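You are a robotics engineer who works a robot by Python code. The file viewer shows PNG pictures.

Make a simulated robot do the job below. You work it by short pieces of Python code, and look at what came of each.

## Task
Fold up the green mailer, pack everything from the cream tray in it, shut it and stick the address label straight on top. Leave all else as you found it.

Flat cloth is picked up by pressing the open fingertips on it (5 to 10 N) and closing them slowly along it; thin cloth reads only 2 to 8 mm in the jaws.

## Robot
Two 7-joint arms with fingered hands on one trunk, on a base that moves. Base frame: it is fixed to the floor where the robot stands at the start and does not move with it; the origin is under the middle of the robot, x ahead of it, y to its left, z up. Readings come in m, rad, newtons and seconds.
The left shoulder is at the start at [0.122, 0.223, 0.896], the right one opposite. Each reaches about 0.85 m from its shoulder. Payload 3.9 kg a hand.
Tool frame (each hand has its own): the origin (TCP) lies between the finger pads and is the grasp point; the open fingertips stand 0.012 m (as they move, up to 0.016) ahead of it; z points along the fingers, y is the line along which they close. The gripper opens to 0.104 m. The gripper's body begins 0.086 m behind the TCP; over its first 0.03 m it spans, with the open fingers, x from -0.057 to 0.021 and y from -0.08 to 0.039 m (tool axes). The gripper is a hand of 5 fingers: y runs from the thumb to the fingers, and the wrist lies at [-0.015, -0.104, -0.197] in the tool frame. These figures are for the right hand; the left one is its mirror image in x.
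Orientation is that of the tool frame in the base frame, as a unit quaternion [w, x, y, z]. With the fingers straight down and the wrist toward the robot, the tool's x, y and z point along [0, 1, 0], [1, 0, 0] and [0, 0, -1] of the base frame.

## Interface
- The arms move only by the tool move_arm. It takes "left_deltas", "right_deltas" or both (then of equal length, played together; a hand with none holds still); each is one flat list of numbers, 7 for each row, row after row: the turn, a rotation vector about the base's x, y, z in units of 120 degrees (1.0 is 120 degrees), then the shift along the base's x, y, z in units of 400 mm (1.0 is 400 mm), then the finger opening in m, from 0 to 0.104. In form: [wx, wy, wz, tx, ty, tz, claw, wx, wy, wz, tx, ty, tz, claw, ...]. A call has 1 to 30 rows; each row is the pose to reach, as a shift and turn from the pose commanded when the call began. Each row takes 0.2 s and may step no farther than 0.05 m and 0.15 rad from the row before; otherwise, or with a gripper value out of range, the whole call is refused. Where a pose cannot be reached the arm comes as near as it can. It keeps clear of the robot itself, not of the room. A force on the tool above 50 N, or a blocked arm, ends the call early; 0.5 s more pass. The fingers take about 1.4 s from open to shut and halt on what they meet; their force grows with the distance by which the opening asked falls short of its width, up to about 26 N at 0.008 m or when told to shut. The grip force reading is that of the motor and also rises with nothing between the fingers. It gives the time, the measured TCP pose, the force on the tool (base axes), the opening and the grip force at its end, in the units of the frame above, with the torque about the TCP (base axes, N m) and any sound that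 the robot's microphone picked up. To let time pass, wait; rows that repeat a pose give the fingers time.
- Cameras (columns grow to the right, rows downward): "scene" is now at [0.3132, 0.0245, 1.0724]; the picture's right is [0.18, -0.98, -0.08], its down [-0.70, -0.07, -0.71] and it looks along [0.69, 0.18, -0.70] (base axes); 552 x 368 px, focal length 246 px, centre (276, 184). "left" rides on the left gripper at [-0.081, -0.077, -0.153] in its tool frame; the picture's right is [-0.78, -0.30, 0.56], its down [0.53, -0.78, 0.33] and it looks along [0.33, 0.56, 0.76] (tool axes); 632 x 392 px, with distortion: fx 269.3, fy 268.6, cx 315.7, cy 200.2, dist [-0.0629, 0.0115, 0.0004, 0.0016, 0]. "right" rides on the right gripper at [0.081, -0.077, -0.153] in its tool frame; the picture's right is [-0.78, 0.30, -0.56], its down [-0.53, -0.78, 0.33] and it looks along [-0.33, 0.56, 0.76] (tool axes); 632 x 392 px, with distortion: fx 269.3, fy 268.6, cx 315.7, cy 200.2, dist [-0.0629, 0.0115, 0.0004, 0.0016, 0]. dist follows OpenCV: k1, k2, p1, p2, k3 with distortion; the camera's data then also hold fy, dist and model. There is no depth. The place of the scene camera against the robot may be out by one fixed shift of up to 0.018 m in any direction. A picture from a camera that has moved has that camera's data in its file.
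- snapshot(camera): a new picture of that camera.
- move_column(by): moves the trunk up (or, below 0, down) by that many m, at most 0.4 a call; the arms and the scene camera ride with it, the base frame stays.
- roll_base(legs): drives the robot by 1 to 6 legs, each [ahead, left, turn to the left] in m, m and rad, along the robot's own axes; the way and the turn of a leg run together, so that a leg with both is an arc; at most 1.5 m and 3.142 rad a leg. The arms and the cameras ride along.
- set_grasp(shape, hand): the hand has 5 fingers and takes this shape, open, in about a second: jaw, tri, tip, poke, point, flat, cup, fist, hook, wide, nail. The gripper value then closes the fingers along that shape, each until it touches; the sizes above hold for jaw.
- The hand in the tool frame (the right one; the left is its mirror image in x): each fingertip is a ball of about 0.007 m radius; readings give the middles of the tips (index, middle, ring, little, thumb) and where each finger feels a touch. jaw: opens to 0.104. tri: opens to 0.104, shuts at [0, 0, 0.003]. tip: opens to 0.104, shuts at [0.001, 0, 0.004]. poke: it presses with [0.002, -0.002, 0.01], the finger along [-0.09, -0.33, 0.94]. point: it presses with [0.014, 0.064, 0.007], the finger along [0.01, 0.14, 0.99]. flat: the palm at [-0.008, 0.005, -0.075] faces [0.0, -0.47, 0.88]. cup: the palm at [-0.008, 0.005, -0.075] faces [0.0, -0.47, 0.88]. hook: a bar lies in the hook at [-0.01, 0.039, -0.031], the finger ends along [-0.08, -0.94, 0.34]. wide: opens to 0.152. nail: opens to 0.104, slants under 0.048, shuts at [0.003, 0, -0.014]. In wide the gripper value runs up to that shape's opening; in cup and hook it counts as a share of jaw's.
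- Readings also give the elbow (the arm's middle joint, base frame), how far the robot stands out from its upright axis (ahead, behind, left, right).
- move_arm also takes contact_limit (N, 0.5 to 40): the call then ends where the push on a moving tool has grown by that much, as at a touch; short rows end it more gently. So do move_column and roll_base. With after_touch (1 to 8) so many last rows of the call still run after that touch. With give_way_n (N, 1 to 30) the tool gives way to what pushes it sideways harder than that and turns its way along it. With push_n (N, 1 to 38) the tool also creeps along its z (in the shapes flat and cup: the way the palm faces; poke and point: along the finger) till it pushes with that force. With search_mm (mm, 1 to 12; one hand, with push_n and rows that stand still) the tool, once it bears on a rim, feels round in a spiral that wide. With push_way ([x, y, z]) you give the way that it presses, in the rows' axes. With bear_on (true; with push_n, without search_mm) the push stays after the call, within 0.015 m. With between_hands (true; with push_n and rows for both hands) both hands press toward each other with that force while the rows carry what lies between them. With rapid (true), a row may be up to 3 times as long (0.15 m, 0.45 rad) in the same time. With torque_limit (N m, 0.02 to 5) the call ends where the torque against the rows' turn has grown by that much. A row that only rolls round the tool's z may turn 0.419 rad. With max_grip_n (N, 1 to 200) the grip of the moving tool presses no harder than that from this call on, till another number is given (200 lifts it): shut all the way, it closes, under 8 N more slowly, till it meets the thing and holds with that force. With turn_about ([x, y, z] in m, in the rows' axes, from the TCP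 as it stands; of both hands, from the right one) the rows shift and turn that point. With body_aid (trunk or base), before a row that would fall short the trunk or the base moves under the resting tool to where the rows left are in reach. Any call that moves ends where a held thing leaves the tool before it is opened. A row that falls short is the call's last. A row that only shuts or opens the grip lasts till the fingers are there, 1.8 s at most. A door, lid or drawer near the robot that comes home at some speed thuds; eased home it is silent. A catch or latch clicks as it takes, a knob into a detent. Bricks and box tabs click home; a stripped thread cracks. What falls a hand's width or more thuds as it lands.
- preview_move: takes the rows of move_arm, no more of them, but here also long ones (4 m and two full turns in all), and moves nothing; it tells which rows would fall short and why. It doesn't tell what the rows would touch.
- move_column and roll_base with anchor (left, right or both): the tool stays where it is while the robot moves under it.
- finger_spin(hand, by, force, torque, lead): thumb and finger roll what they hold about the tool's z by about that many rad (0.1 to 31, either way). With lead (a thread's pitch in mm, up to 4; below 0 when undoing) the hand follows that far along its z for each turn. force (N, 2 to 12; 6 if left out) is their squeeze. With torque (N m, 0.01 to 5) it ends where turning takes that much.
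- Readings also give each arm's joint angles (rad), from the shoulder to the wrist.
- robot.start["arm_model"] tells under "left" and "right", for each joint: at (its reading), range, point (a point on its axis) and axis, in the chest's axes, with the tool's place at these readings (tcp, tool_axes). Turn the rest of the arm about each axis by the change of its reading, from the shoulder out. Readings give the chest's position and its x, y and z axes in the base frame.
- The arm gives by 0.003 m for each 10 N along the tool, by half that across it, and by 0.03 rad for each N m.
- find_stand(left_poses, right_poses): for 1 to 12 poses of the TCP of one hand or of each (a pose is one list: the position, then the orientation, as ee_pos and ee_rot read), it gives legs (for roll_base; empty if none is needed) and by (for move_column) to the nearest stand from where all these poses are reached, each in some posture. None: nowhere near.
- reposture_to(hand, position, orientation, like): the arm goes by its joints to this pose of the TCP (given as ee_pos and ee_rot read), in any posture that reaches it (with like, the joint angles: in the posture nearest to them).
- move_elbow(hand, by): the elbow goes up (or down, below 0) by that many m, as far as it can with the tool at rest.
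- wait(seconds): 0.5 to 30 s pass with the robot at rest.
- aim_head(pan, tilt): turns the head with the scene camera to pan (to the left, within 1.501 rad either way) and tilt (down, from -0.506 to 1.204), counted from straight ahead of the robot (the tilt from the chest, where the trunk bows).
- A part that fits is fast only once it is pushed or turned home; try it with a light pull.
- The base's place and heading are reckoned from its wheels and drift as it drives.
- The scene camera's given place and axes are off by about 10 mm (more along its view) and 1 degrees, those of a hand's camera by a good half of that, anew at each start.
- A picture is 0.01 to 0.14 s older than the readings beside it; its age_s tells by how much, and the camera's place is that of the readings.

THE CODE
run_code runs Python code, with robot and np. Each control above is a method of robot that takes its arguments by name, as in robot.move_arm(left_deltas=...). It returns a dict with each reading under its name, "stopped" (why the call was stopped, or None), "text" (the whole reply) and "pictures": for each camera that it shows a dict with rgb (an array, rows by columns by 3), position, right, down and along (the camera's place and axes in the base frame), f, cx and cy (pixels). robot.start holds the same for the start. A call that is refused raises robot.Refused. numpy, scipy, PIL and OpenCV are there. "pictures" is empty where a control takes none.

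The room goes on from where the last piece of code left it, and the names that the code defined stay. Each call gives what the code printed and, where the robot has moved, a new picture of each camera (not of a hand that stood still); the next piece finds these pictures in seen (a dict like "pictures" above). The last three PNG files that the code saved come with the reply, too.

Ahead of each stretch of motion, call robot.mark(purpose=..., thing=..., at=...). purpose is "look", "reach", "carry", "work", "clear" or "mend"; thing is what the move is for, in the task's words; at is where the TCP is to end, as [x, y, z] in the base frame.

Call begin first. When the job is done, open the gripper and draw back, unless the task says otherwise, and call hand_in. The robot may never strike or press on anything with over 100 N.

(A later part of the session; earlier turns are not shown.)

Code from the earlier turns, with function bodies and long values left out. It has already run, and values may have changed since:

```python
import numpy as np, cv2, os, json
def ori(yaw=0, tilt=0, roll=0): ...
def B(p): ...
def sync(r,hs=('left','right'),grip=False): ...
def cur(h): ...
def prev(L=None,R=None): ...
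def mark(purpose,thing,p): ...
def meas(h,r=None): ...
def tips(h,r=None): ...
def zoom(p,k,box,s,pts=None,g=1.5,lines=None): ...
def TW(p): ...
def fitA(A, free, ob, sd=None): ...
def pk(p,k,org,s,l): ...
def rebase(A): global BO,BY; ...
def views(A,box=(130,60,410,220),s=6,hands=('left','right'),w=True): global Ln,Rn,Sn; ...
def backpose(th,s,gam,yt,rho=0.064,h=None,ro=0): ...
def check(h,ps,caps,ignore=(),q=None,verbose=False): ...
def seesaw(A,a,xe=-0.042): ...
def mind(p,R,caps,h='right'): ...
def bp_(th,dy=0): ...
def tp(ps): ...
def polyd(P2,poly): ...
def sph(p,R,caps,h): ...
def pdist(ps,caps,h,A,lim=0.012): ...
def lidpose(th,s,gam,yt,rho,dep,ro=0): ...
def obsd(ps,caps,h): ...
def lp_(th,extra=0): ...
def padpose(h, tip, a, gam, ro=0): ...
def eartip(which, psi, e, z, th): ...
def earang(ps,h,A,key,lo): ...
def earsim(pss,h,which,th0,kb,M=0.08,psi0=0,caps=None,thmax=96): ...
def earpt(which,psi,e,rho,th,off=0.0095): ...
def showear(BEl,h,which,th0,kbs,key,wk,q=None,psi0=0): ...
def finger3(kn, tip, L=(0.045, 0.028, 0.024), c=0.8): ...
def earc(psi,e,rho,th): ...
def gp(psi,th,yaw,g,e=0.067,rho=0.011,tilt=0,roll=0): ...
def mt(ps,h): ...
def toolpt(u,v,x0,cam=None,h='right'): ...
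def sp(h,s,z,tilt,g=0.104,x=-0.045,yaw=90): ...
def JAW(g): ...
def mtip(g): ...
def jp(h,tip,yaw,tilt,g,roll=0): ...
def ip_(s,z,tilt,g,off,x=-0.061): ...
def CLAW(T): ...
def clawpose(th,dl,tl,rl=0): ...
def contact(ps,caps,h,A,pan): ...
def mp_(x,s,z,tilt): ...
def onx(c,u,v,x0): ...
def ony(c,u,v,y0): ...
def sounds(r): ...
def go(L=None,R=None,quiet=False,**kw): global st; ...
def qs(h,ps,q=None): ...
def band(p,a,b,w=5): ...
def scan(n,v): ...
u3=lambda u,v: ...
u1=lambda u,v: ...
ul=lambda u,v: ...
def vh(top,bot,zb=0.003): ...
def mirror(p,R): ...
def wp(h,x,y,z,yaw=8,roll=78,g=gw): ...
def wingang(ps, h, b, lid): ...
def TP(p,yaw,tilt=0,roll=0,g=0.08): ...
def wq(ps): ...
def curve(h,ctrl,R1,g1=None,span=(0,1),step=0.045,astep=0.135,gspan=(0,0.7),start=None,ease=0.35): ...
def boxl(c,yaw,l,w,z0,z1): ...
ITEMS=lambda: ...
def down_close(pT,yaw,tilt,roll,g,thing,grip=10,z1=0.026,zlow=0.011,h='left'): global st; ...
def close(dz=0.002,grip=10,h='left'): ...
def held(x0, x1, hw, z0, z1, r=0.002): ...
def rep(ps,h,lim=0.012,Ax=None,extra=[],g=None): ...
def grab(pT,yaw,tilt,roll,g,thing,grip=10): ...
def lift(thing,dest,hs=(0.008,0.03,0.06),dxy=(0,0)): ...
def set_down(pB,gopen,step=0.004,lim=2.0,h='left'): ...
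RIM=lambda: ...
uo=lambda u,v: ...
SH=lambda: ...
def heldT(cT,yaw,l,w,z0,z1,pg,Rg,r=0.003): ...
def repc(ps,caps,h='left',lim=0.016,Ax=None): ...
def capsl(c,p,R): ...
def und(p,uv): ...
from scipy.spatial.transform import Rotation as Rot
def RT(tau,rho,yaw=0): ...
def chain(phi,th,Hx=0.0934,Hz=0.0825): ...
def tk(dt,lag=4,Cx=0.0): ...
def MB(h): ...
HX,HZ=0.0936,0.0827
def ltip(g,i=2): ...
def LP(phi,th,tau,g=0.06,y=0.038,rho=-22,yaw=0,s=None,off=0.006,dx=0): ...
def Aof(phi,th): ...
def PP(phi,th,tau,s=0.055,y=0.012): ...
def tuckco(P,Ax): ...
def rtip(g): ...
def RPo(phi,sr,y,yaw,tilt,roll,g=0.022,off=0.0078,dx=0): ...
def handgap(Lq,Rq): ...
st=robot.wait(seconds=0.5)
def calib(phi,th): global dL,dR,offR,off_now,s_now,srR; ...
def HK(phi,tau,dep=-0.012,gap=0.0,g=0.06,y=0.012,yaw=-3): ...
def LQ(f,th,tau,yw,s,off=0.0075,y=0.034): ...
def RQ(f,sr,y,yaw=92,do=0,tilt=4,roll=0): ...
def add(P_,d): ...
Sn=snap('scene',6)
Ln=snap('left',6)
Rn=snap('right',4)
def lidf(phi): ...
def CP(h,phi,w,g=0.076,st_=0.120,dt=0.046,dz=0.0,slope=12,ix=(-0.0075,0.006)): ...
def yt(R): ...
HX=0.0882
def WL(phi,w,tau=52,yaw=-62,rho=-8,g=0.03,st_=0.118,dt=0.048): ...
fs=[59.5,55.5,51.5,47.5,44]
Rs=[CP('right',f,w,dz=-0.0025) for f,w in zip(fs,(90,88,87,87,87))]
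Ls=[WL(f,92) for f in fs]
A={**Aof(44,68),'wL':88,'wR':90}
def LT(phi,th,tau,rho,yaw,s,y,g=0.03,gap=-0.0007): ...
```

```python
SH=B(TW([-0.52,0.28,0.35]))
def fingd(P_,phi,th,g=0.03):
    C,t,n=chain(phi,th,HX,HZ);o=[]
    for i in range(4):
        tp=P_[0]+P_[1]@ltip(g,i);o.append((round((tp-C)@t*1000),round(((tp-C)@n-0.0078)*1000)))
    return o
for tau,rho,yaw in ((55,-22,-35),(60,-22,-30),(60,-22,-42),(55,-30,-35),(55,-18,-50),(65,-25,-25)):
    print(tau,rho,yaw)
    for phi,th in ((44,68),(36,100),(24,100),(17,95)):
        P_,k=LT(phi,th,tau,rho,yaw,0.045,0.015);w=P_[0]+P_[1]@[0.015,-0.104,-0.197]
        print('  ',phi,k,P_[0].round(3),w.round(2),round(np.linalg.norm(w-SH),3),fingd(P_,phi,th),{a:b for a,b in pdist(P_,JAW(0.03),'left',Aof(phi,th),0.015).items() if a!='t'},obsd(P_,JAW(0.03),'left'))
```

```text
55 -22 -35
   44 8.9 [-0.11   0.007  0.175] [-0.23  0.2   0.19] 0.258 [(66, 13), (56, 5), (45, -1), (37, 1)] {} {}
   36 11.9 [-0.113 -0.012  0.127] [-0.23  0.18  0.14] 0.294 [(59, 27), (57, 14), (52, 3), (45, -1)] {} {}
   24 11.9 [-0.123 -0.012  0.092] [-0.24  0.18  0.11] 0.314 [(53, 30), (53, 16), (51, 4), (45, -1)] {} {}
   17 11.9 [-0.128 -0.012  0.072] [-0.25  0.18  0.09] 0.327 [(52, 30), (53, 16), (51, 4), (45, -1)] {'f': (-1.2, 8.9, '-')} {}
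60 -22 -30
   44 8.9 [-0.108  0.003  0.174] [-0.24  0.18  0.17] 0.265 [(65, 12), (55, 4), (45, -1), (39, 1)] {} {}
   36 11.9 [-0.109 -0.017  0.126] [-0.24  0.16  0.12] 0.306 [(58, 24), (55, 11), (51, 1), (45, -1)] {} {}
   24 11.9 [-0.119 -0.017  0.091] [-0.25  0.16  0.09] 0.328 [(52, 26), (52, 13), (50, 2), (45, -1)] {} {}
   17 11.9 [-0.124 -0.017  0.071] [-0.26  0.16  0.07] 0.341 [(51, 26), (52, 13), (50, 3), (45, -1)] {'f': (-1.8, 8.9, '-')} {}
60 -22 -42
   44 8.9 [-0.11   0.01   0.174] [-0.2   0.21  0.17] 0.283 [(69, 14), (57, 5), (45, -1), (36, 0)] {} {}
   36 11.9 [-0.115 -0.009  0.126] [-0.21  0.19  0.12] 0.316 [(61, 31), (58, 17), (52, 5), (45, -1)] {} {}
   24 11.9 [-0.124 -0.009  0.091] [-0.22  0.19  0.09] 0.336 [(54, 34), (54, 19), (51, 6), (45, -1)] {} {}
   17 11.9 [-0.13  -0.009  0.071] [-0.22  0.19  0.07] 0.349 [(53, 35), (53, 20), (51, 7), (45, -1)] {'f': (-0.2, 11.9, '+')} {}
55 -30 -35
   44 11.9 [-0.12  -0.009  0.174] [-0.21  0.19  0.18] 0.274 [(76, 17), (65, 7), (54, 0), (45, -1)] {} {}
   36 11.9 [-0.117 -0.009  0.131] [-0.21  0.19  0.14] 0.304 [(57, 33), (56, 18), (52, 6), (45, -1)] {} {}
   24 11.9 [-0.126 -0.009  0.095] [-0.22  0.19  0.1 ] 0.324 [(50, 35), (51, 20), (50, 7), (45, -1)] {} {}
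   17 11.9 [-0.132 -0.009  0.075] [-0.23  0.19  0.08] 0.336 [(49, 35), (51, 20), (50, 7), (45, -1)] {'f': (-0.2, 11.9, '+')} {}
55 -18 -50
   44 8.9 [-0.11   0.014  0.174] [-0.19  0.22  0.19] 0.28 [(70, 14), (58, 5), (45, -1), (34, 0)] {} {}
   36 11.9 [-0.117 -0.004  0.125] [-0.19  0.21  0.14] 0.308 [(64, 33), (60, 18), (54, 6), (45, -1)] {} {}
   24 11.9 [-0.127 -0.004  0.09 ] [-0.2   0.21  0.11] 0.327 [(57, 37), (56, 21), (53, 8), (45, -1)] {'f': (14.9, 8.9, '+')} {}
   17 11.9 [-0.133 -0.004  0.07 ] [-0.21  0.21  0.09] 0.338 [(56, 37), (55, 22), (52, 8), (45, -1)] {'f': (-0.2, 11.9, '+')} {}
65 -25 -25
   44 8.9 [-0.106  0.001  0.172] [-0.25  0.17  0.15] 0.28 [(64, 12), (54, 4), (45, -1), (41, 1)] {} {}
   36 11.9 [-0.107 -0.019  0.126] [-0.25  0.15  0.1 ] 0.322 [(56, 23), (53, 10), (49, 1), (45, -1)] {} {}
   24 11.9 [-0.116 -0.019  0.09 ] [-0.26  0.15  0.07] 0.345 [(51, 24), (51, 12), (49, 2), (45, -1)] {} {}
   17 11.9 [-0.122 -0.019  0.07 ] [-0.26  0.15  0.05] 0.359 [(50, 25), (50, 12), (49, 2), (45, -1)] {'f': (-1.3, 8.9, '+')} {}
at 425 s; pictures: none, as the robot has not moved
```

```python
sync(st,['left']);pl_,Rl_,_=cur('left')
def RG(phi,ix=(-0.0075,0.0035),y=-0.070,R=None,g=0.095):
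    u,n=lidf(phi);C=np.array([HX,0,HZ])+0.169*u;R=ori(90,28,10) if R is None else R
    return C+[ix[0],y,ix[1]]-R@rtip(g),R,g
Rc=cur('right')[1];Re=ori(90,28,10);dv=Rot.from_matrix(Re@Rc.T).as_rotvec()
def RGt(phi,t,**k): return RG(phi,R=Rot.from_rotvec(dv*t).as_matrix()@Rc,g=0.076+0.019*t,**k)
print(cur('right')[0],RGt(44,0,y=-0.075)[0])
Pa=LT(44,68,58,-20,-42,0.048,0.012,gap=0.008)[0]
Lp=curve('left',[pl_+[-0.006,0.022,0.01],[-0.075,0.16,0.195],[-0.112,0.06,0.215],Pa[0]],Pa[1],0.03,span=(0.2,0.9),step=0.035,ease=0.25)
for q_ in Lp:print(q_[0].round(3),pdist(q_,JAW(q_[2]),'left',A,0.015),round(np.linalg.norm(q_[0]+q_[1]@[0.015,-0.104,-0.197]-SH),3))
n_=len(Lp);Rp=[RGt(44,(i+1)/n_,y=-0.075+0.003*(i+1)/n_) for i in range(n_)]
fold=[(43,74,0.047),(41.5,82,0.046),(39.5,90,0.045),(37,96,0.044),(34,100,0.043)]
Lf=[LT(f,th,58,-20,-42,s,0.012)[0] for f,th,s in fold];Rf=[RG(f,y=-0.072) for f,*_ in fold]
for (f,th,s),l,r in zip(fold,Lf,Rf):print(f,l[0].round(3),fingd(l,f,th),handgap(l,r)[0],pdist(r,JAW(r[2]),'right',{**Aof(f,th),'wR':88},0.012))
for f in (24,12,0):r=RG(f,ix=(0.008,0.006));print(f,pdist(r,JAW(r[2]),'right',{**Aof(f,90),'wR':88},0.02),obsd(r,JAW(r[2]),'right'))
prev(L=Lp+Lf+[LT(f,100,58,-20,-42,0.04,0.012)[0] for f in (26,19)],R=Rp+Rf+[RG(26),RG(19)])
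```

```text
[-0.0314 -0.1062  0.1702] [-0.0314 -0.1045  0.1702]
[-0.041  0.16   0.127] {'wL': (11.6, 2.9, '-')} 0.372
[-0.053  0.164  0.151] {} 0.351
[-0.067  0.158  0.176] {} 0.323
[-0.081  0.138  0.195] {} 0.293
[-0.093  0.11   0.205] {'t': (3.6, 12.9, '-')} 0.27
[-0.103  0.081  0.207] {'t': (9.4, 12.9, '-')} 0.255
[-0.11   0.052  0.202] {'t': (9.1, 12.9, '-')} 0.251
[-0.114  0.027  0.192] {'t': (9.0, 12.9, '-')} 0.255
[-0.116  0.006  0.18 ] {'t': (7.4, 8.9, '-')} 0.265
43 [-0.112  0.006  0.165] [(69, 16), (58, 6), (47, -1), (38, -1)] 0.077 {'lid': (-1.3, 5.9, '-'), 't': (-1.6, 2.9, '-')}
41.5 [-0.118 -0.012  0.151] [(74, 21), (65, 9), (55, 1), (46, -1)] 0.069 {'lid': (-1.5, 5.9, '-'), 't': (-0.9, 2.9, '-')}
39.5 [-0.116 -0.012  0.141] [(68, 25), (62, 12), (54, 2), (45, -1)] 0.068 {'lid': (-1.7, 5.9, '-'), 't': (-0.4, 2.9, '-')}
37 [-0.116 -0.012  0.131] [(63, 29), (59, 15), (52, 4), (44, -1)] 0.067 {'lid': (-2.0, 5.9, '-'), 't': (-0.2, 2.9, '-')}
34 [-0.116 -0.012  0.122] [(59, 31), (56, 16), (50, 4), (43, -1)] 0.066 {'lid': (-2.4, 5.9, '-'), 't': (-0.1, 2.9, '-')}
24 {'lid': (0.6, 2.9, '-'), 't': (2.5, 2.9, '+')} {}
12 {'lid': (-0.7, 2.9, '-'), 't': (2.5, 2.9, '+')} {}
0 {'f': (14.0, 2.9, '+'), 'lid': (-5.2, 5.9, '-'), 't': (2.5, 2.9, '+')} {'table': (29.7, 12.9)}
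preview 16 every row is in reach
left fingertips at the last pose, as now bent (base frame): [[0.372, 0.115, 0.88], [0.383, 0.128, 0.878], [0.391, 0.143, 0.877], [0.395, 0.161, 0.883], [0.354, 0.13, 0.844]]
right fingertips at the last pose, as now bent (base frame): [[0.426, 0.08, 0.918], [0.443, 0.086, 0.915], [0.461, 0.086, 0.913], [0.478, 0.088, 0.924], [0.451, 0.008, 0.878]]
at 425 s; pictures: scene
```

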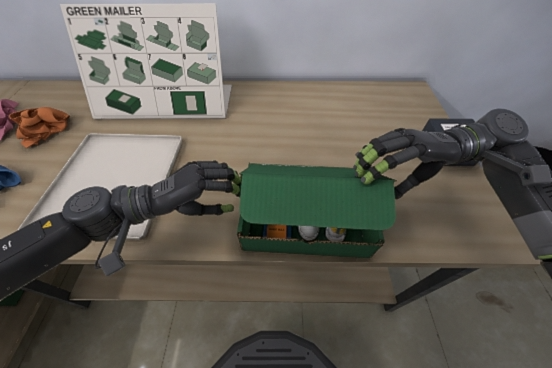

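```python
RLT=RT(58,-20,-42)
def LU(phi,th,s,gap=-0.0007,y=-0.008,R=RLT,g=0.03):
    C,t,n=chain(phi,th,HX,HZ)
    S_,r,k=sph(np.zeros(3),R,JAW(g)[:12],'left');hn=(S_@n-r).min()
    p=C+(s-(R@ltip(g,3))@t)*t+(0.0008+gap-hn)*n;p[1]=y
    return p,R,g
Pa=LU(44,68,0.042,gap=0.008,y=-0.002)
Lp=curve('left',[pl_+[-0.006,0.024,0.012],[-0.078,0.165,0.205],[-0.118,0.06,0.218],Pa[0]],Pa[1],0.03,span=(0.35,1.0),step=0.038,ease=0.2)
rep(Lp,'left',0.015)
n_=len(Lp);Rp=[RGt(44,(i+1)/n_,y=-0.075+0.003*(i+1)/n_) for i in range(n_)]
fold=[(43,73,0.042),(41.5,81,0.043),(39.5,89,0.043),(37,95,0.043),(34,100,0.043)]
Lf=[LU(f,th,s,y=yy) for (f,th,s),yy in zip(fold,(-0.006,-0.008,-0.008,-0.008,-0.008))];Rf=[RG(f,y=-0.072,ix=(-0.0075,0.0045)) for f,*_ in fold]
print(np.array([l[0] for l in Lp[-2:]+Lf]).round(3))
mark('work','green mailer',Lf[-1][0])
go(L=Lp+Lf,R=Rp+Rf)
print(MB('left'),MB('right'));print(tips('right').round(4),tips('left').round(4))
views({**Aof(34,100),'wR':88,'wL':88},box=(200,110,440,300),s=5)
```

```text
9 rows; near {'wL': (13.5, 2.9, 0), 't': (7.4, 8.9, 8)}
[[-0.118  0.021  0.192]
 [-0.119 -0.002  0.179]
 [-0.115 -0.006  0.164]
 [-0.116 -0.008  0.154]
 [-0.116 -0.008  0.143]
 [-0.116 -0.008  0.132]
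 [-0.116 -0.008  0.122]]
t 429.5 stopped None
left B [-0.1192 -0.0057  0.1217] F [-2.3 -0.2  1.6] M [0.09, -0.06, 0.02] w 0.0309 gf 0.0 wide q [0.529, 0.714, -1.295, 2.269, -1.005, -0.309, 1.777] el [-0.3   0.49  0.12]
right B [-0.0558 -0.1196  0.1588] F [ 0.6 -0.1  1.1] M [0.07, 0.05, -0.01] w 0.0941 gf 0.1 wide q [0.501, 1.035, -0.328, 1.923, 2.15, -1.297, -0.895] el [-0.28 -0.44  0.2 ]
  >> left_touch: [-, -, -, [0.0475, 0.024, -0.0051], -]
  >> right_touch: [-, [-0.0062, 0.0566, 0.0113], -, -, -]
  >> left joints allow a turn about the tool's z of: [4.887, -2.094]
  >> right joints allow a turn about the tool's z of: [3.316, -2.443]
(array([ 0.066, -0.086,  0.02 ]), array([-2.28, -0.18,  1.6 ])) (array([ 0.082,  0.025, -0.01 ]), array([ 0.6, -0.1,  1.1]))
[[-0.058  -0.0704  0.1815]
 [-0.042  -0.0696  0.1788]
 [-0.0244 -0.07    0.1778]
 [-0.0062 -0.0794  0.1915]
 [-0.0599 -0.1666  0.131 ]] [[-0.114  -0.0189  0.1392]
 [-0.1    -0.0107  0.1356]
 [-0.0873 -0.0004  0.1368]
 [-0.0769  0.0169  0.1408]
 [-0.1264  0.0006  0.1013]]
at 429 s; pictures: scene, right, left, a.png, b.png, c.png
```

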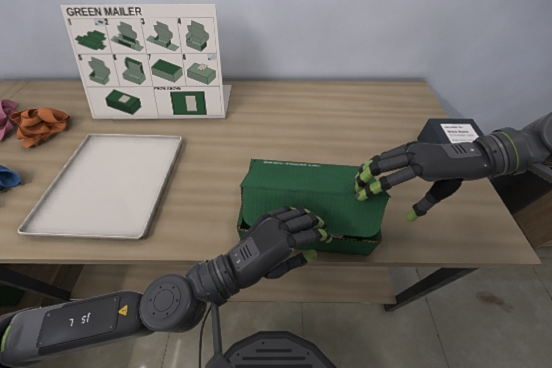

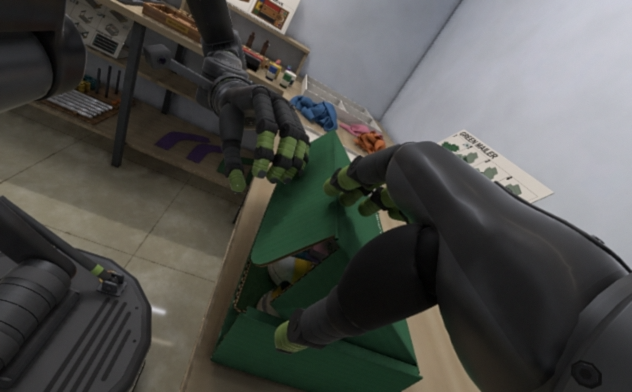

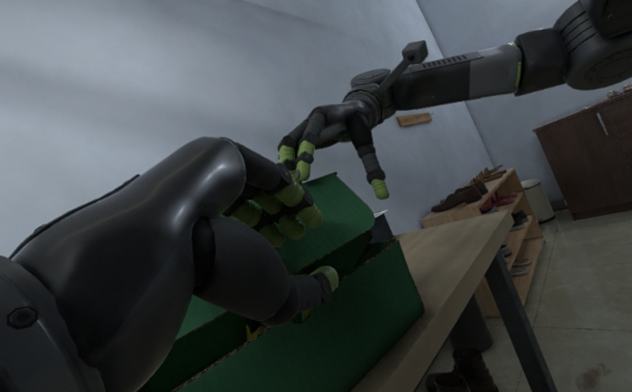

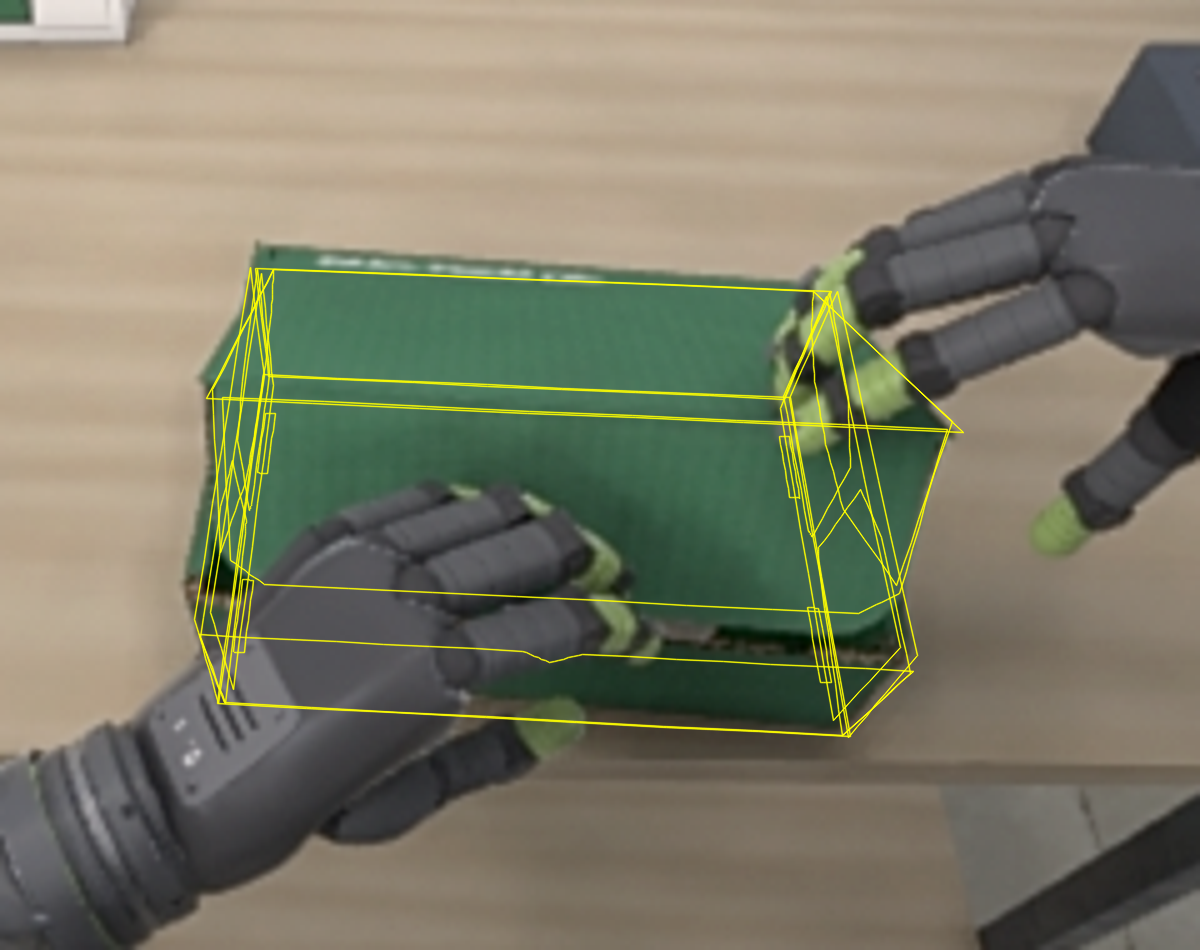

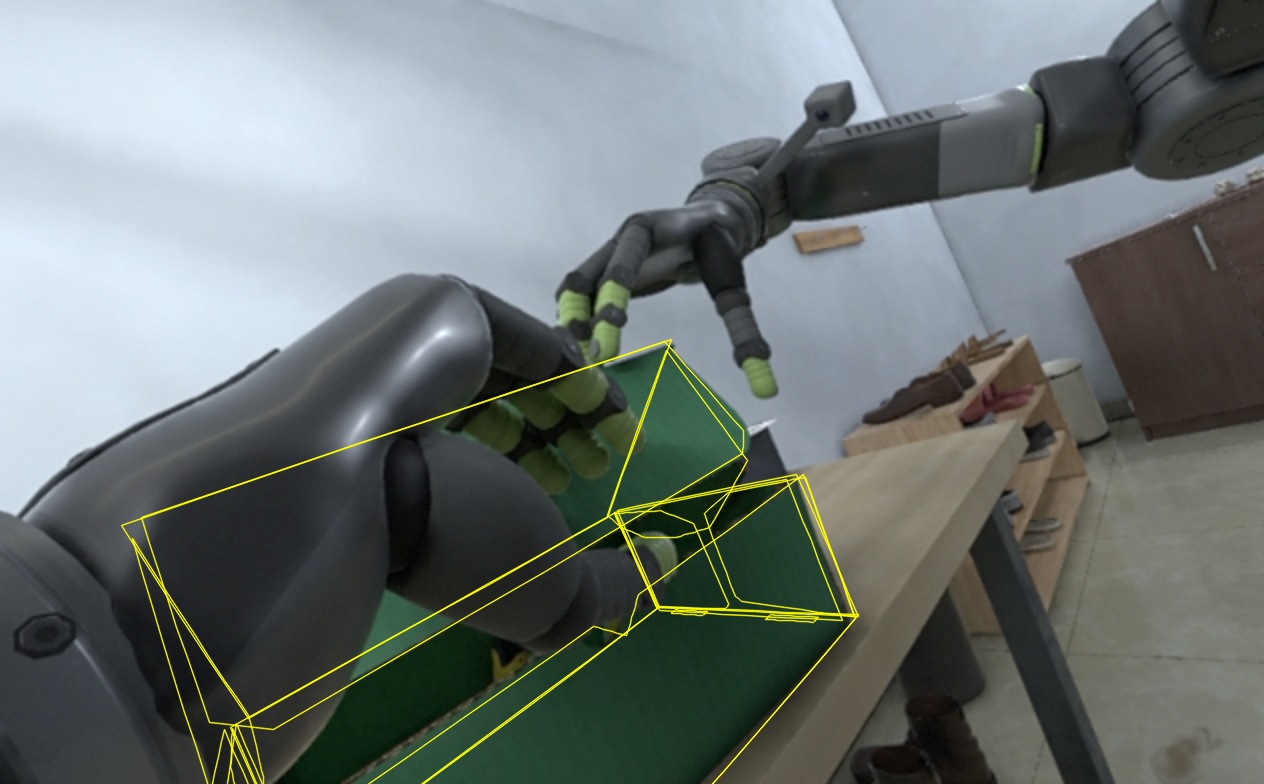

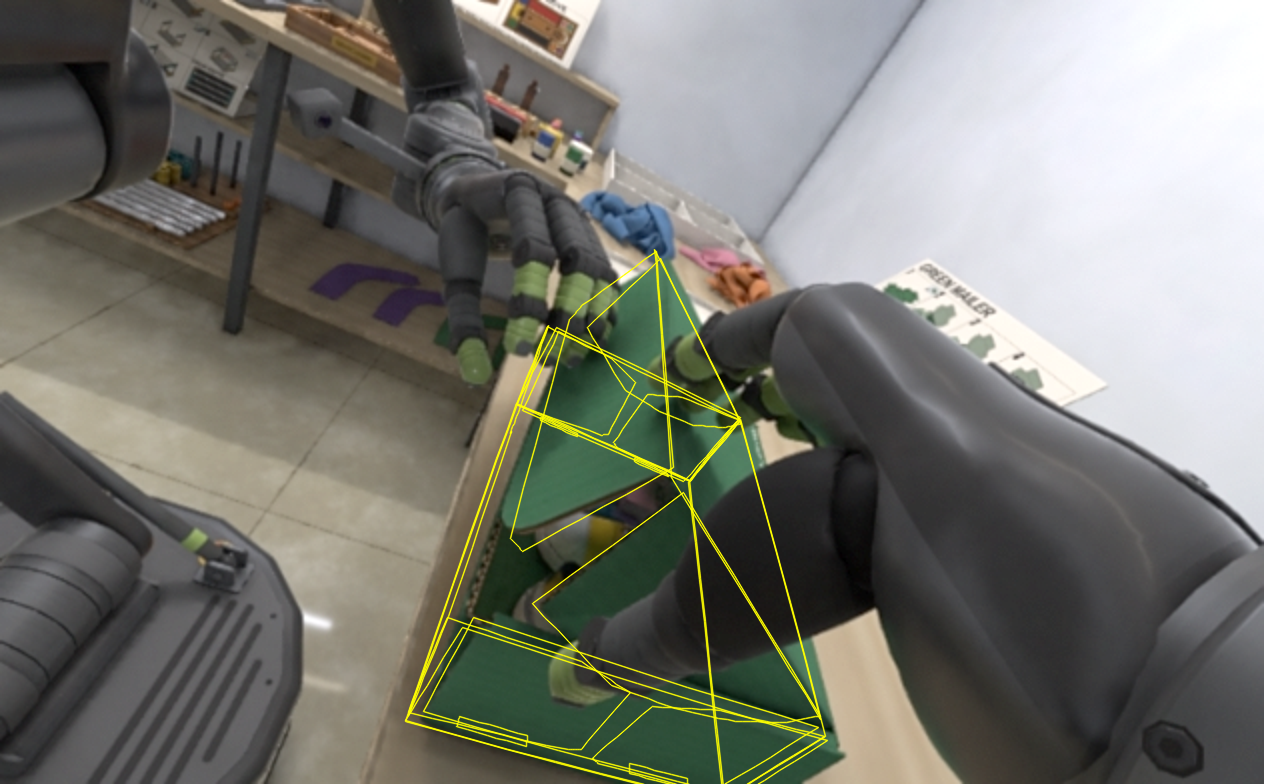

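```python
zoom(Sn,'scene',(225,140,405,270),7,None,1.6,None).save('a.png')
zoom(Rn,'right',(180,110,440,392),4,None,1.9,None).save('b.png')
zoom(Ln,'left',(120,150,450,392),4,None,2.2,None).save('c.png')
```

```text
at 429 s; pictures: a.png, b.png, c.png
```

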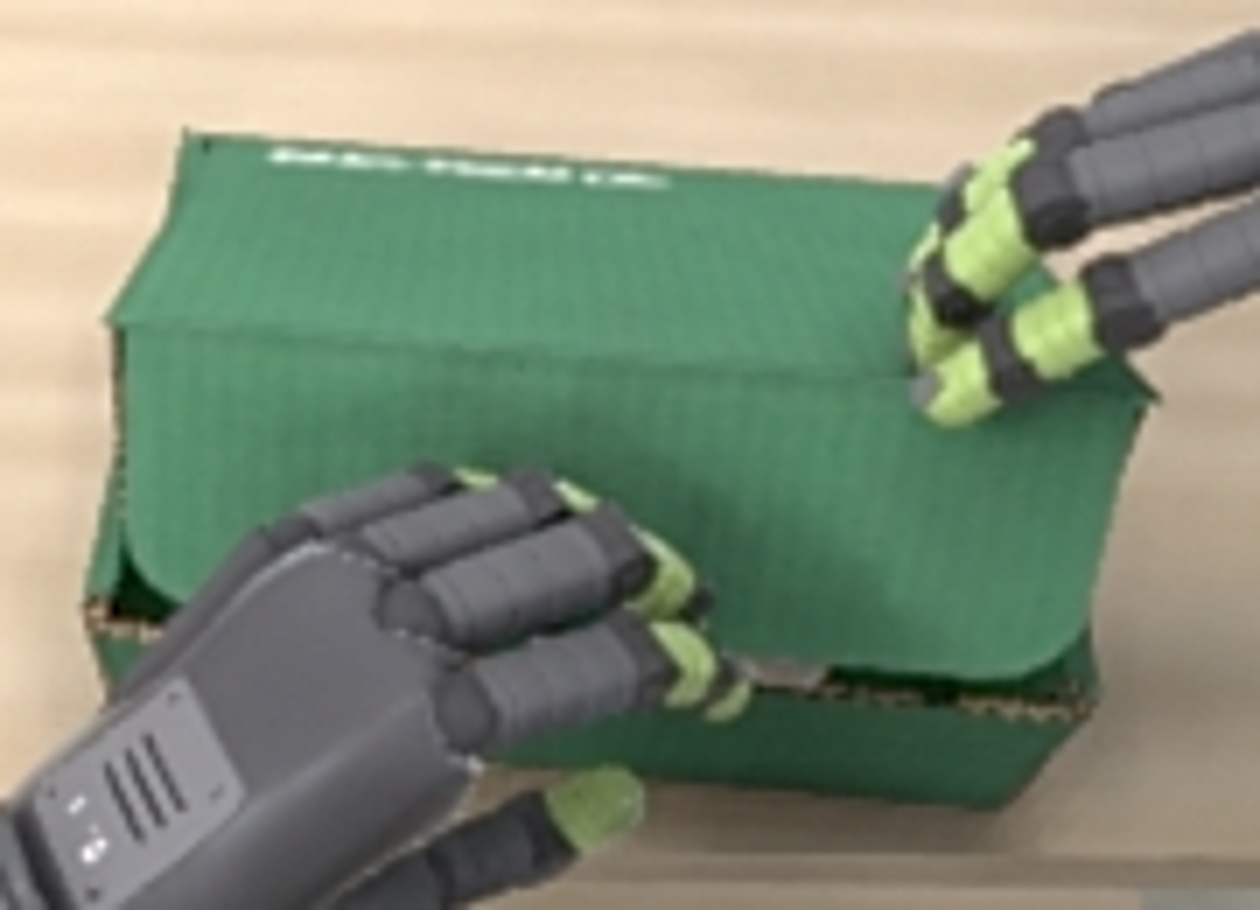

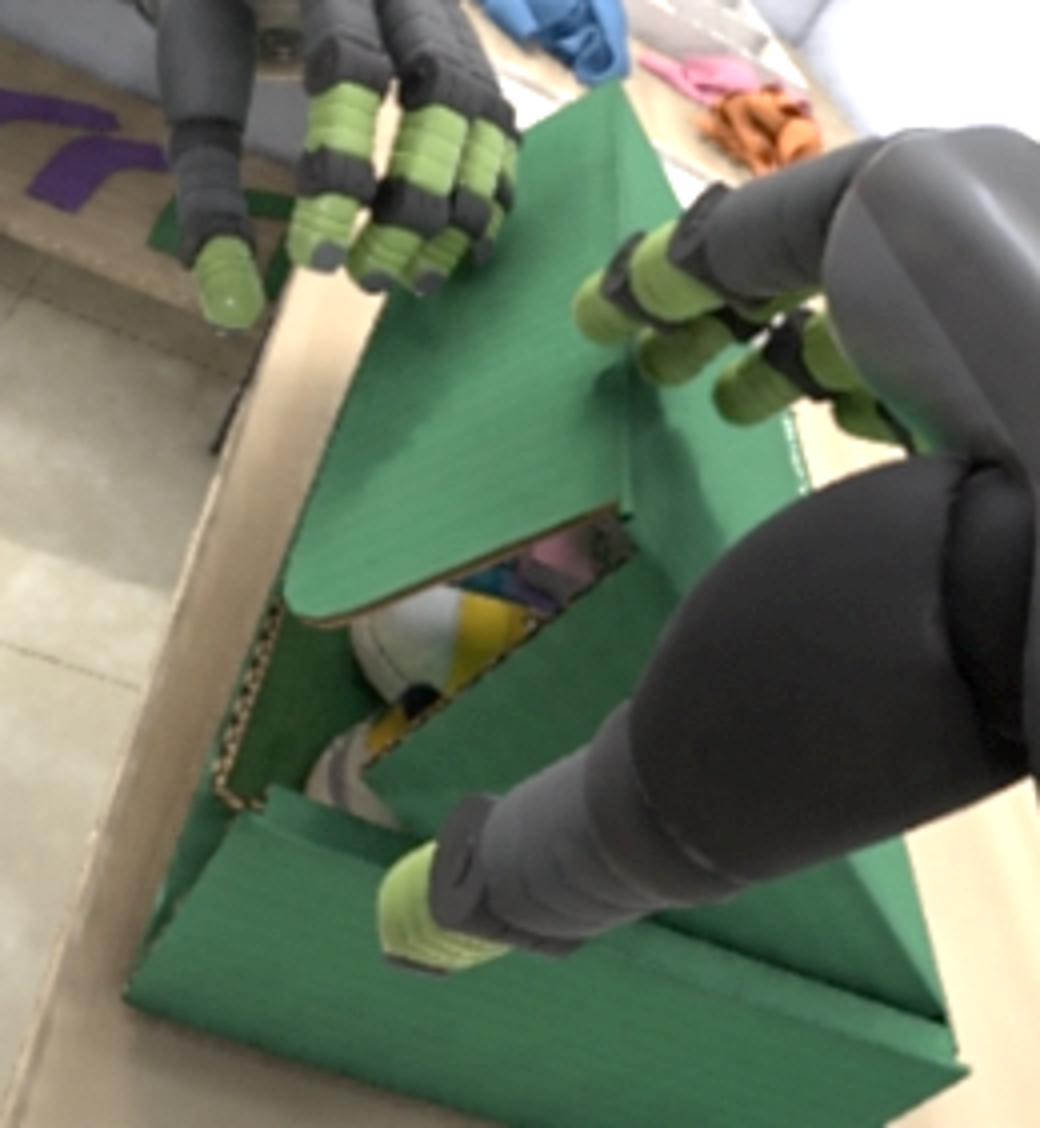

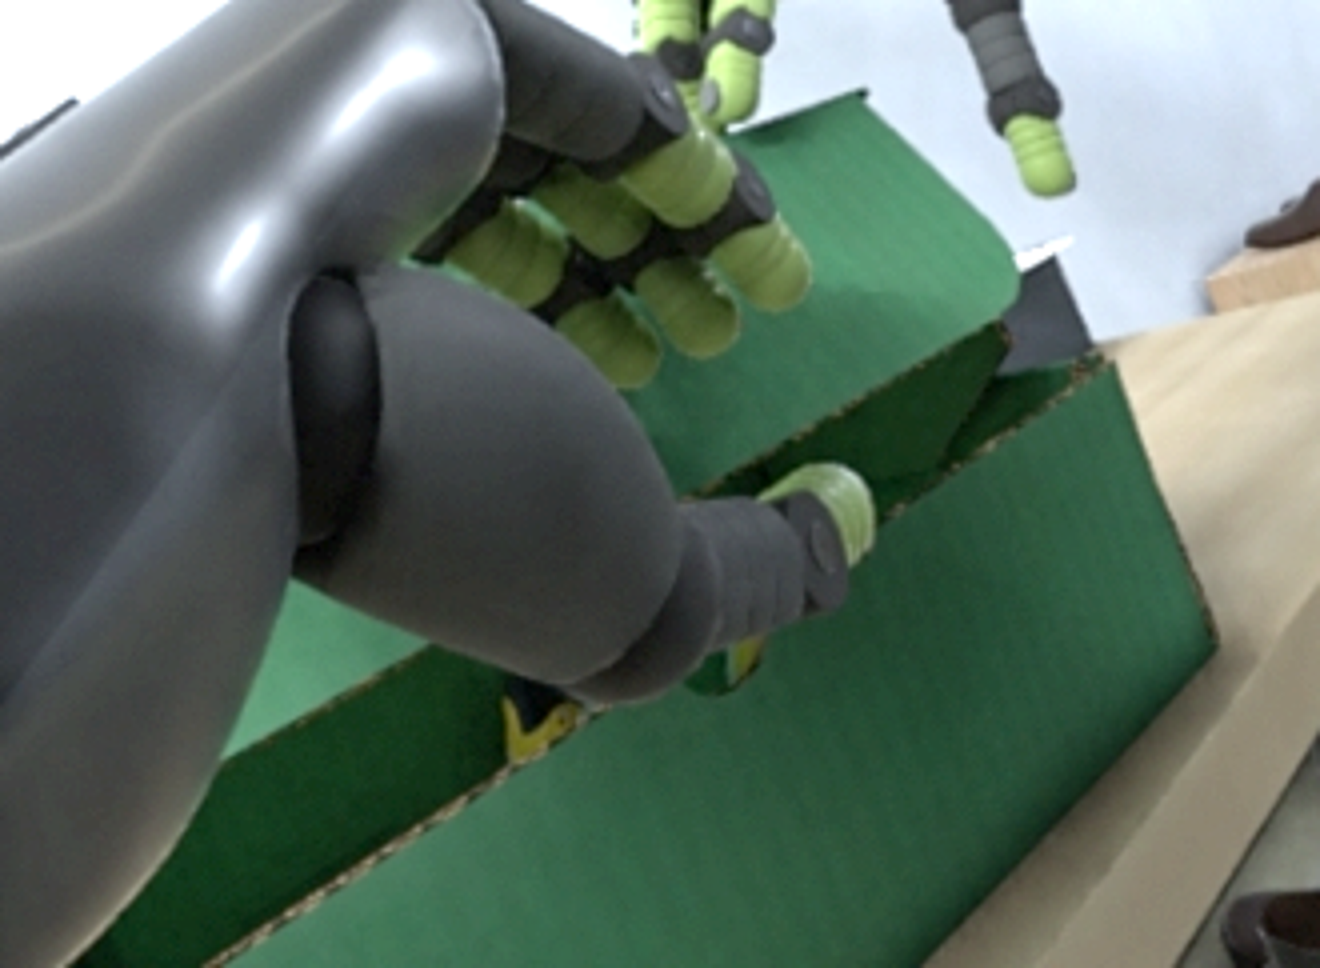

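```python
import inspect
ob=pk(Sn,'scene',(225,140),7,[(107,319,'lid',(.338,.122)),(1160,402,'lid',(.338,-.122)),(186,130,'b',(.169,.13)),(997,811,'base',(-.087,-.133)),(780,662,'t',(.415,.105),(.415,-.105)),(980,682,'t',(.415,.105),(.415,-.105)),(130,628,'f',(-.1695,.13),(-.1695,-.13)),(1040,713,'f',(-.1695,.13),(-.1695,-.13))])
ob+=pk(Rn,'right',(180,110),4,[(630,515,'lid',(.338,-.122)),(618,78,'lid',(.338,.122)),(125,997,'base',(-.087,-.133)),(968,1070,'sR',(.087,-.2155)),(362,770,'wR',(.306,-.1955)),(385,295,'t',(.415,.105),(.415,-.105)),(290,560,'t',(.415,.105),(.415,-.105)),(270,620,'f',(-.1695,.13),(-.1695,-.13)),(222,790,'f',(-.1695,.13),(-.1695,-.13))])
ob+=pk(Ln,'left',(120,150),4,[(866,91,'lid',(.338,-.122)),(1219,645,'base',(-.087,-.133)),(250,748,'t',(.415,.105),(.415,-.105)),(720,482,'t',(.415,.105),(.415,-.105)),(980,325,'t',(.415,.105),(.415,-.105)),(230,955,'f',(-.1695,.13),(-.1695,-.13)),(500,775,'f',(-.1695,.13),(-.1695,-.13)),(1080,385,'f',(-.1695,.13),(-.1695,-.13))])
print(A)
A1=fitA({**Aof(34,90),'wR':88,'wL':88},['x','y','yaw','lid','t','f','b'],ob)
print('phi',180-A1['lid']-A1['b'])
views(A1,(200,110,420,280),5)
print(tips('left'),tips('right'),MB('left'),MB('right'))
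```

```text
{'f': 85.4456, 'feL': 90, 'feR': 90, 'b': 89.3785, 'beR': 90, 'x': 0, 'y': 0, 'yaw': 0, 'lid': 46.6215, 'beL': 90, 'wL': 88, 'wR': 90, 'sL': 90, 'iL': 180, 'sR': 90, 'iR': 180, 'z': 0, 'roll': 0, 'pitch': 0, 't': 68}
{'x': 0.0118, 'y': -0.0, 'yaw': -2.1938, 'lid': 55.6689, 't': 90.9353, 'f': 84.6119, 'b': 91.6936} res [ 1.   0.  -0.5 -0.7  1.7  0.8  0.4 -1.7  1.5  1.9  0.1  1.1 -2.4  2.1 -1.6  0.3 -0.2 -0.4 -1.9 -1.7 -1.7  0.5  0.5  0.1  0.2 -2.4 -1.8  0.7 -2.5
 -2.2  1.1  1.8  0.6  1.3  1.2  2. ]
phi 32.63749999999999
[[-0.114  -0.0189  0.1392]
 [-0.1    -0.0107  0.1356]
 [-0.0873 -0.0004  0.1368]
 [-0.0769  0.0169  0.1408]
 [-0.1264  0.0006  0.1013]] [[-0.058  -0.0704  0.1815]
 [-0.042  -0.0696  0.1788]
 [-0.0244 -0.07    0.1778]
 [-0.0062 -0.0794  0.1915]
 [-0.0599 -0.1666  0.131 ]] (array([ 0.066, -0.086,  0.02 ]), array([-2.28, -0.18,  1.6 ])) (array([ 0.082,  0.025, -0.01 ]), array([ 0.6, -0.1,  1.1]))
at 429 s; pictures: a.png, b.png, c.png
```

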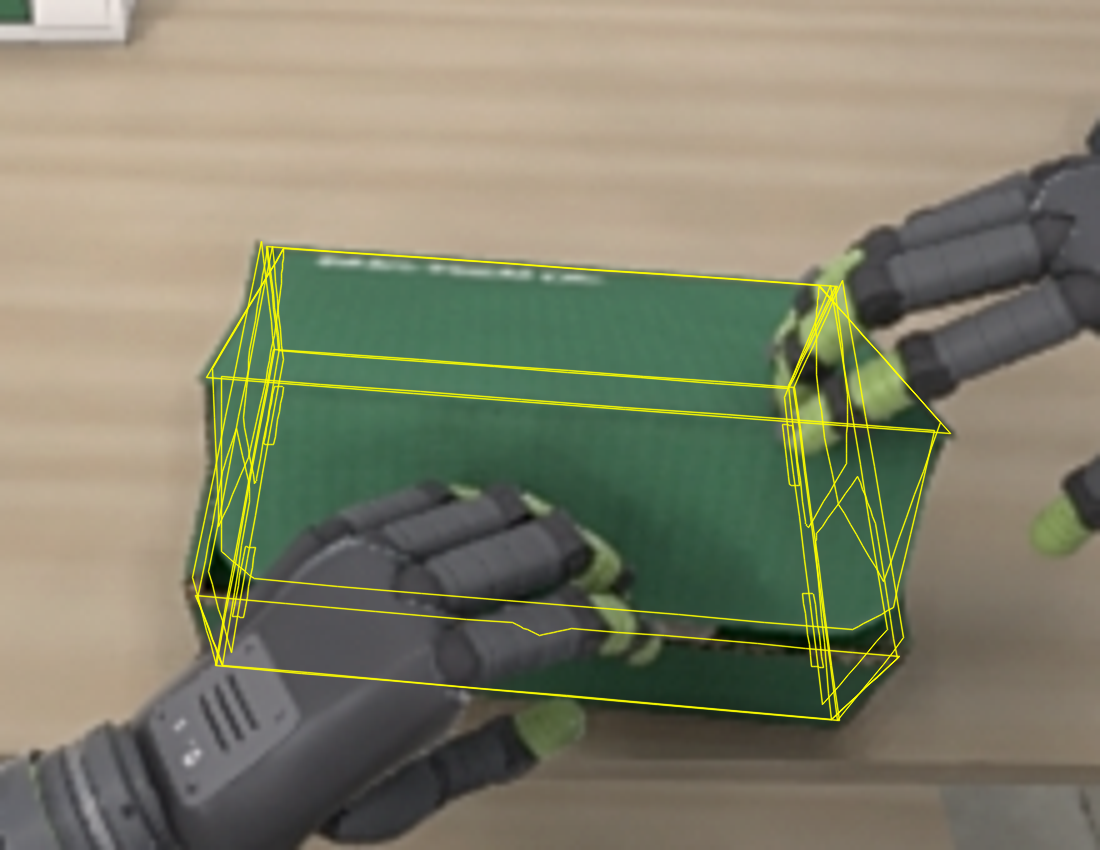

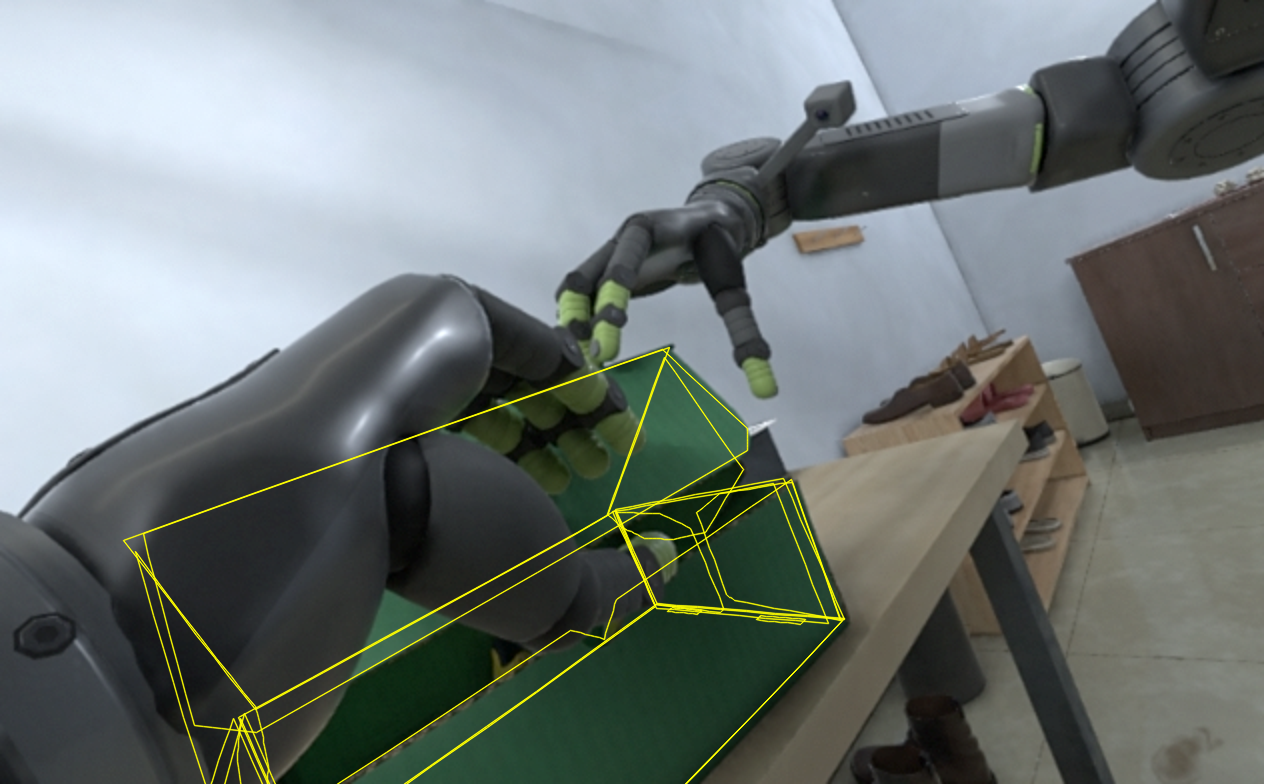

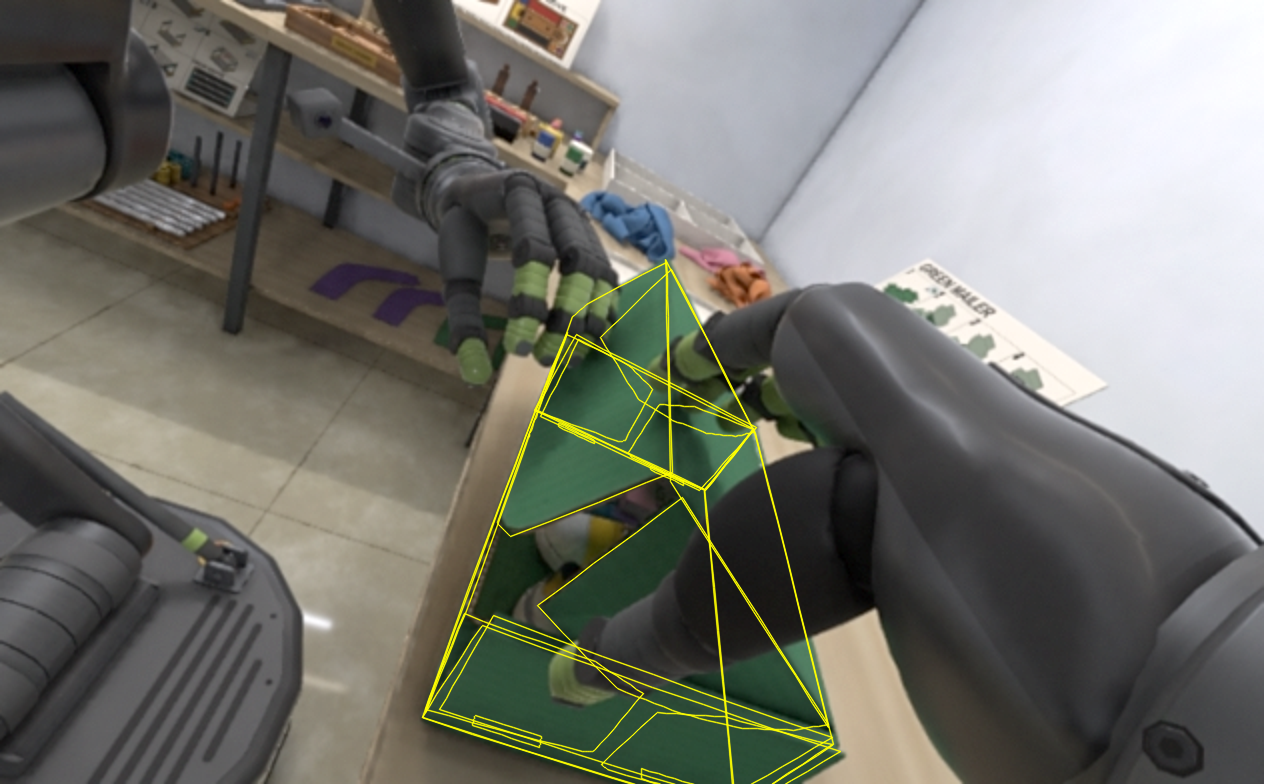

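```python
A=rebase({**A1,'b':90.0,'lid':180-32.6-90.0})
print(A)
for ph,th in ((32.6,91),(33.5,89)):
    C,t,n=chain(ph,th,HX,HZ);tl=tips('left');print('left s,off',[(round((p-C)@t,4),round((p-C)@n,4)) for p in tl])
    u,nn=lidf(ph);print('right sr,off',[(round((p-[HX,0,HZ])@u,4),round((p-[HX,0,HZ])@nn,4)) for p in tips('right')])
print(cur('left'),meas('left'));print(cur('right'),meas('right'))
print(LU(32.6,91,0.043));print(RG(32.6))
print(st['text'][:1500])
views(None,(200,110,420,280),5)
zoom(Rn,'right',(200,150,360,330),6,None,1.8).save('c.png')
```

```text
box in table frame [-0.1084 -0.0177  0.    ] -4.74
{'f': 84.6119, 'feL': 90, 'feR': 90, 'b': 90.0, 'beR': 90, 'x': 0, 'y': 0, 'yaw': 0, 'lid': 57.400000000000006, 'beL': 90, 'wL': 88, 'wR': 88, 'sL': 90, 'iL': 180, 'sR': 90, 'iR': 180, 'z': 0, 'roll': 0, 'pitch': 0, 't': 90.9353}
left s,off [(np.float64(0.0666), np.float64(0.0422)), (np.float64(0.0624), np.float64(0.0287)), (np.float64(0.0549), np.float64(0.0188)), (np.float64(0.0465), np.float64(0.0126)), (np.float64(0.1057), np.float64(0.0335))]
right sr,off [(np.float64(0.184), np.float64(-0.0004)), (np.float64(0.1691), np.float64(0.0059)), (np.float64(0.1538), np.float64(0.0146)), (np.float64(0.1456), np.float64(0.0361)), (np.float64(0.1553), np.float64(-0.042))]
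left s,off [(np.float64(0.0713), np.float64(0.0387)), (np.float64(0.0665), np.float64(0.0254)), (np.float64(0.0585), np.float64(0.0159)), (np.float64(0.0497), np.float64(0.0102)), (np.float64(0.1099), np.float64(0.0281))]
right sr,off [(np.float64(0.184), np.float64(-0.0033)), (np.float64(0.1692), np.float64(0.0033)), (np.float64(0.154), np.float64(0.0121)), (np.float64(0.1461), np.float64(0.0338)), (np.float64(0.1546), np.float64(-0.0445))]
(array([-0.1274, -0.0129,  0.1216]), array([[ 0.8244,  0.4071,  0.3932],
       [ 0.5362, -0.3393, -0.7729],
       [-0.1812,  0.848 , -0.498 ]]), 0.03) (array([-0.1307, -0.0107,  0.1217]), array([[ 0.8235,  0.4063,  0.3958],
       [ 0.5397, -0.3463, -0.7673],
       [-0.1747,  0.8456, -0.5045]]))
(array([-0.0644, -0.1246,  0.1589]), array([[-0.9841,  0.0477, -0.1712],
       [-0.0377,  0.8854,  0.4633],
       [ 0.1736,  0.4623, -0.8695]]), 0.095) (array([-0.063 , -0.1221,  0.1588]), array([[-0.9843,  0.0453, -0.1707],
       [-0.0388,  0.8875,  0.4592],
       [ 0.1723,  0.4586, -0.8718]]))
(array([-0.1228, -0.008 ,  0.1216]), array([[ 0.8443,  0.3938,  0.3634],
       [ 0.5042, -0.3546, -0.7874],
       [-0.1812,  0.848 , -0.498 ]]), 0.03)
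(array([-0.0596, -0.12  ,  0.1545]), array([[-0.9848,  0.0815, -0.1533],
       [ 0.    ,  0.8829,  0.4695],
       [ 0.1736,  0.4623, -0.8695]]), 0.095)
time: 429.5
left_ee_pos: [0.3674, 0.1346, 0.9039]
left_ee_rot: [0.478, 0.767, 0.404, 0.138]
left_contact_force: [-2.1, -0.9, 1.6]
left_moment: [0.09, -0.06, 0.02]
left_grip_width: 0.0309
left_grasp_force: 0.0
left_shape: wide
left_fingertips: [[-0.0054, 0.0216, 0.0034], [0.0112, 0.0211, 0.0039], [0.027, 0.0234, -0.0001], [0.0438, 0.0246, -0.0118], [0.0007, -0.0224, 0.0027]]
left_touch: [-, -, -, [0.0475, 0.024, -0.0051], -]
left_joint angles: [0.529, 0.714, -1.295, 2.269, -1.005, -0.309, 1.777]
left_elbow: [0.0333, 0.5398, 0.8995]
right_ee_pos: [0.4641, 0.0472, 0.941]
right_ee_rot: [-0.122, -0.138, 0.958, 0.222]
right_contact_force: [0.6, 0.1, 1.1]
right_moment: [0.07, 0.05, -0.01]
right_grip_width: 0.0941
right_grasp_force: 0.1
right_shape: wide
right_fingertips: [[0.006, 0.0538, 0.0034], [-0.0102, 0.0545, 0.0037], [-0.0277, 0.0551, 0.0017], [-0.0432, 0.0545, -0.0174], [-0.0007, -0.0547, 0.003]]
right_touch: [-, [-0.0062, 0.0566, 0.0113], -, -, -]
right_joint angles: [0.501, 1.035, -0.328, 1.923, 2.15, -1.297, -0.895]
right_elbow: [0.3585, -0.3266, 0.982]
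left joints allow a turn about the tool's z of: [4.887, -2.094]
right joints allow a turn about the tool's z of: [3.316, -2.443]
trunk travel left (down, up): [-0.25, 0.142]
robot x, y, heading: [0.0573, 0.0865, 0.391]
stands out: [0.436, 0.394, 0.493, 0.581]
chest position: [0.0488, 0.0857, 1.1351]
chest axes: [[0.9218, 0.3808, -0.0729], [-0.3817, 0.9243, 0.0009], [0.0678, 0.027, 0.9973]]
head pan, tilt: [0.0, 0.848]
at 429 s; pictures: a.png, b.png, c.png
```

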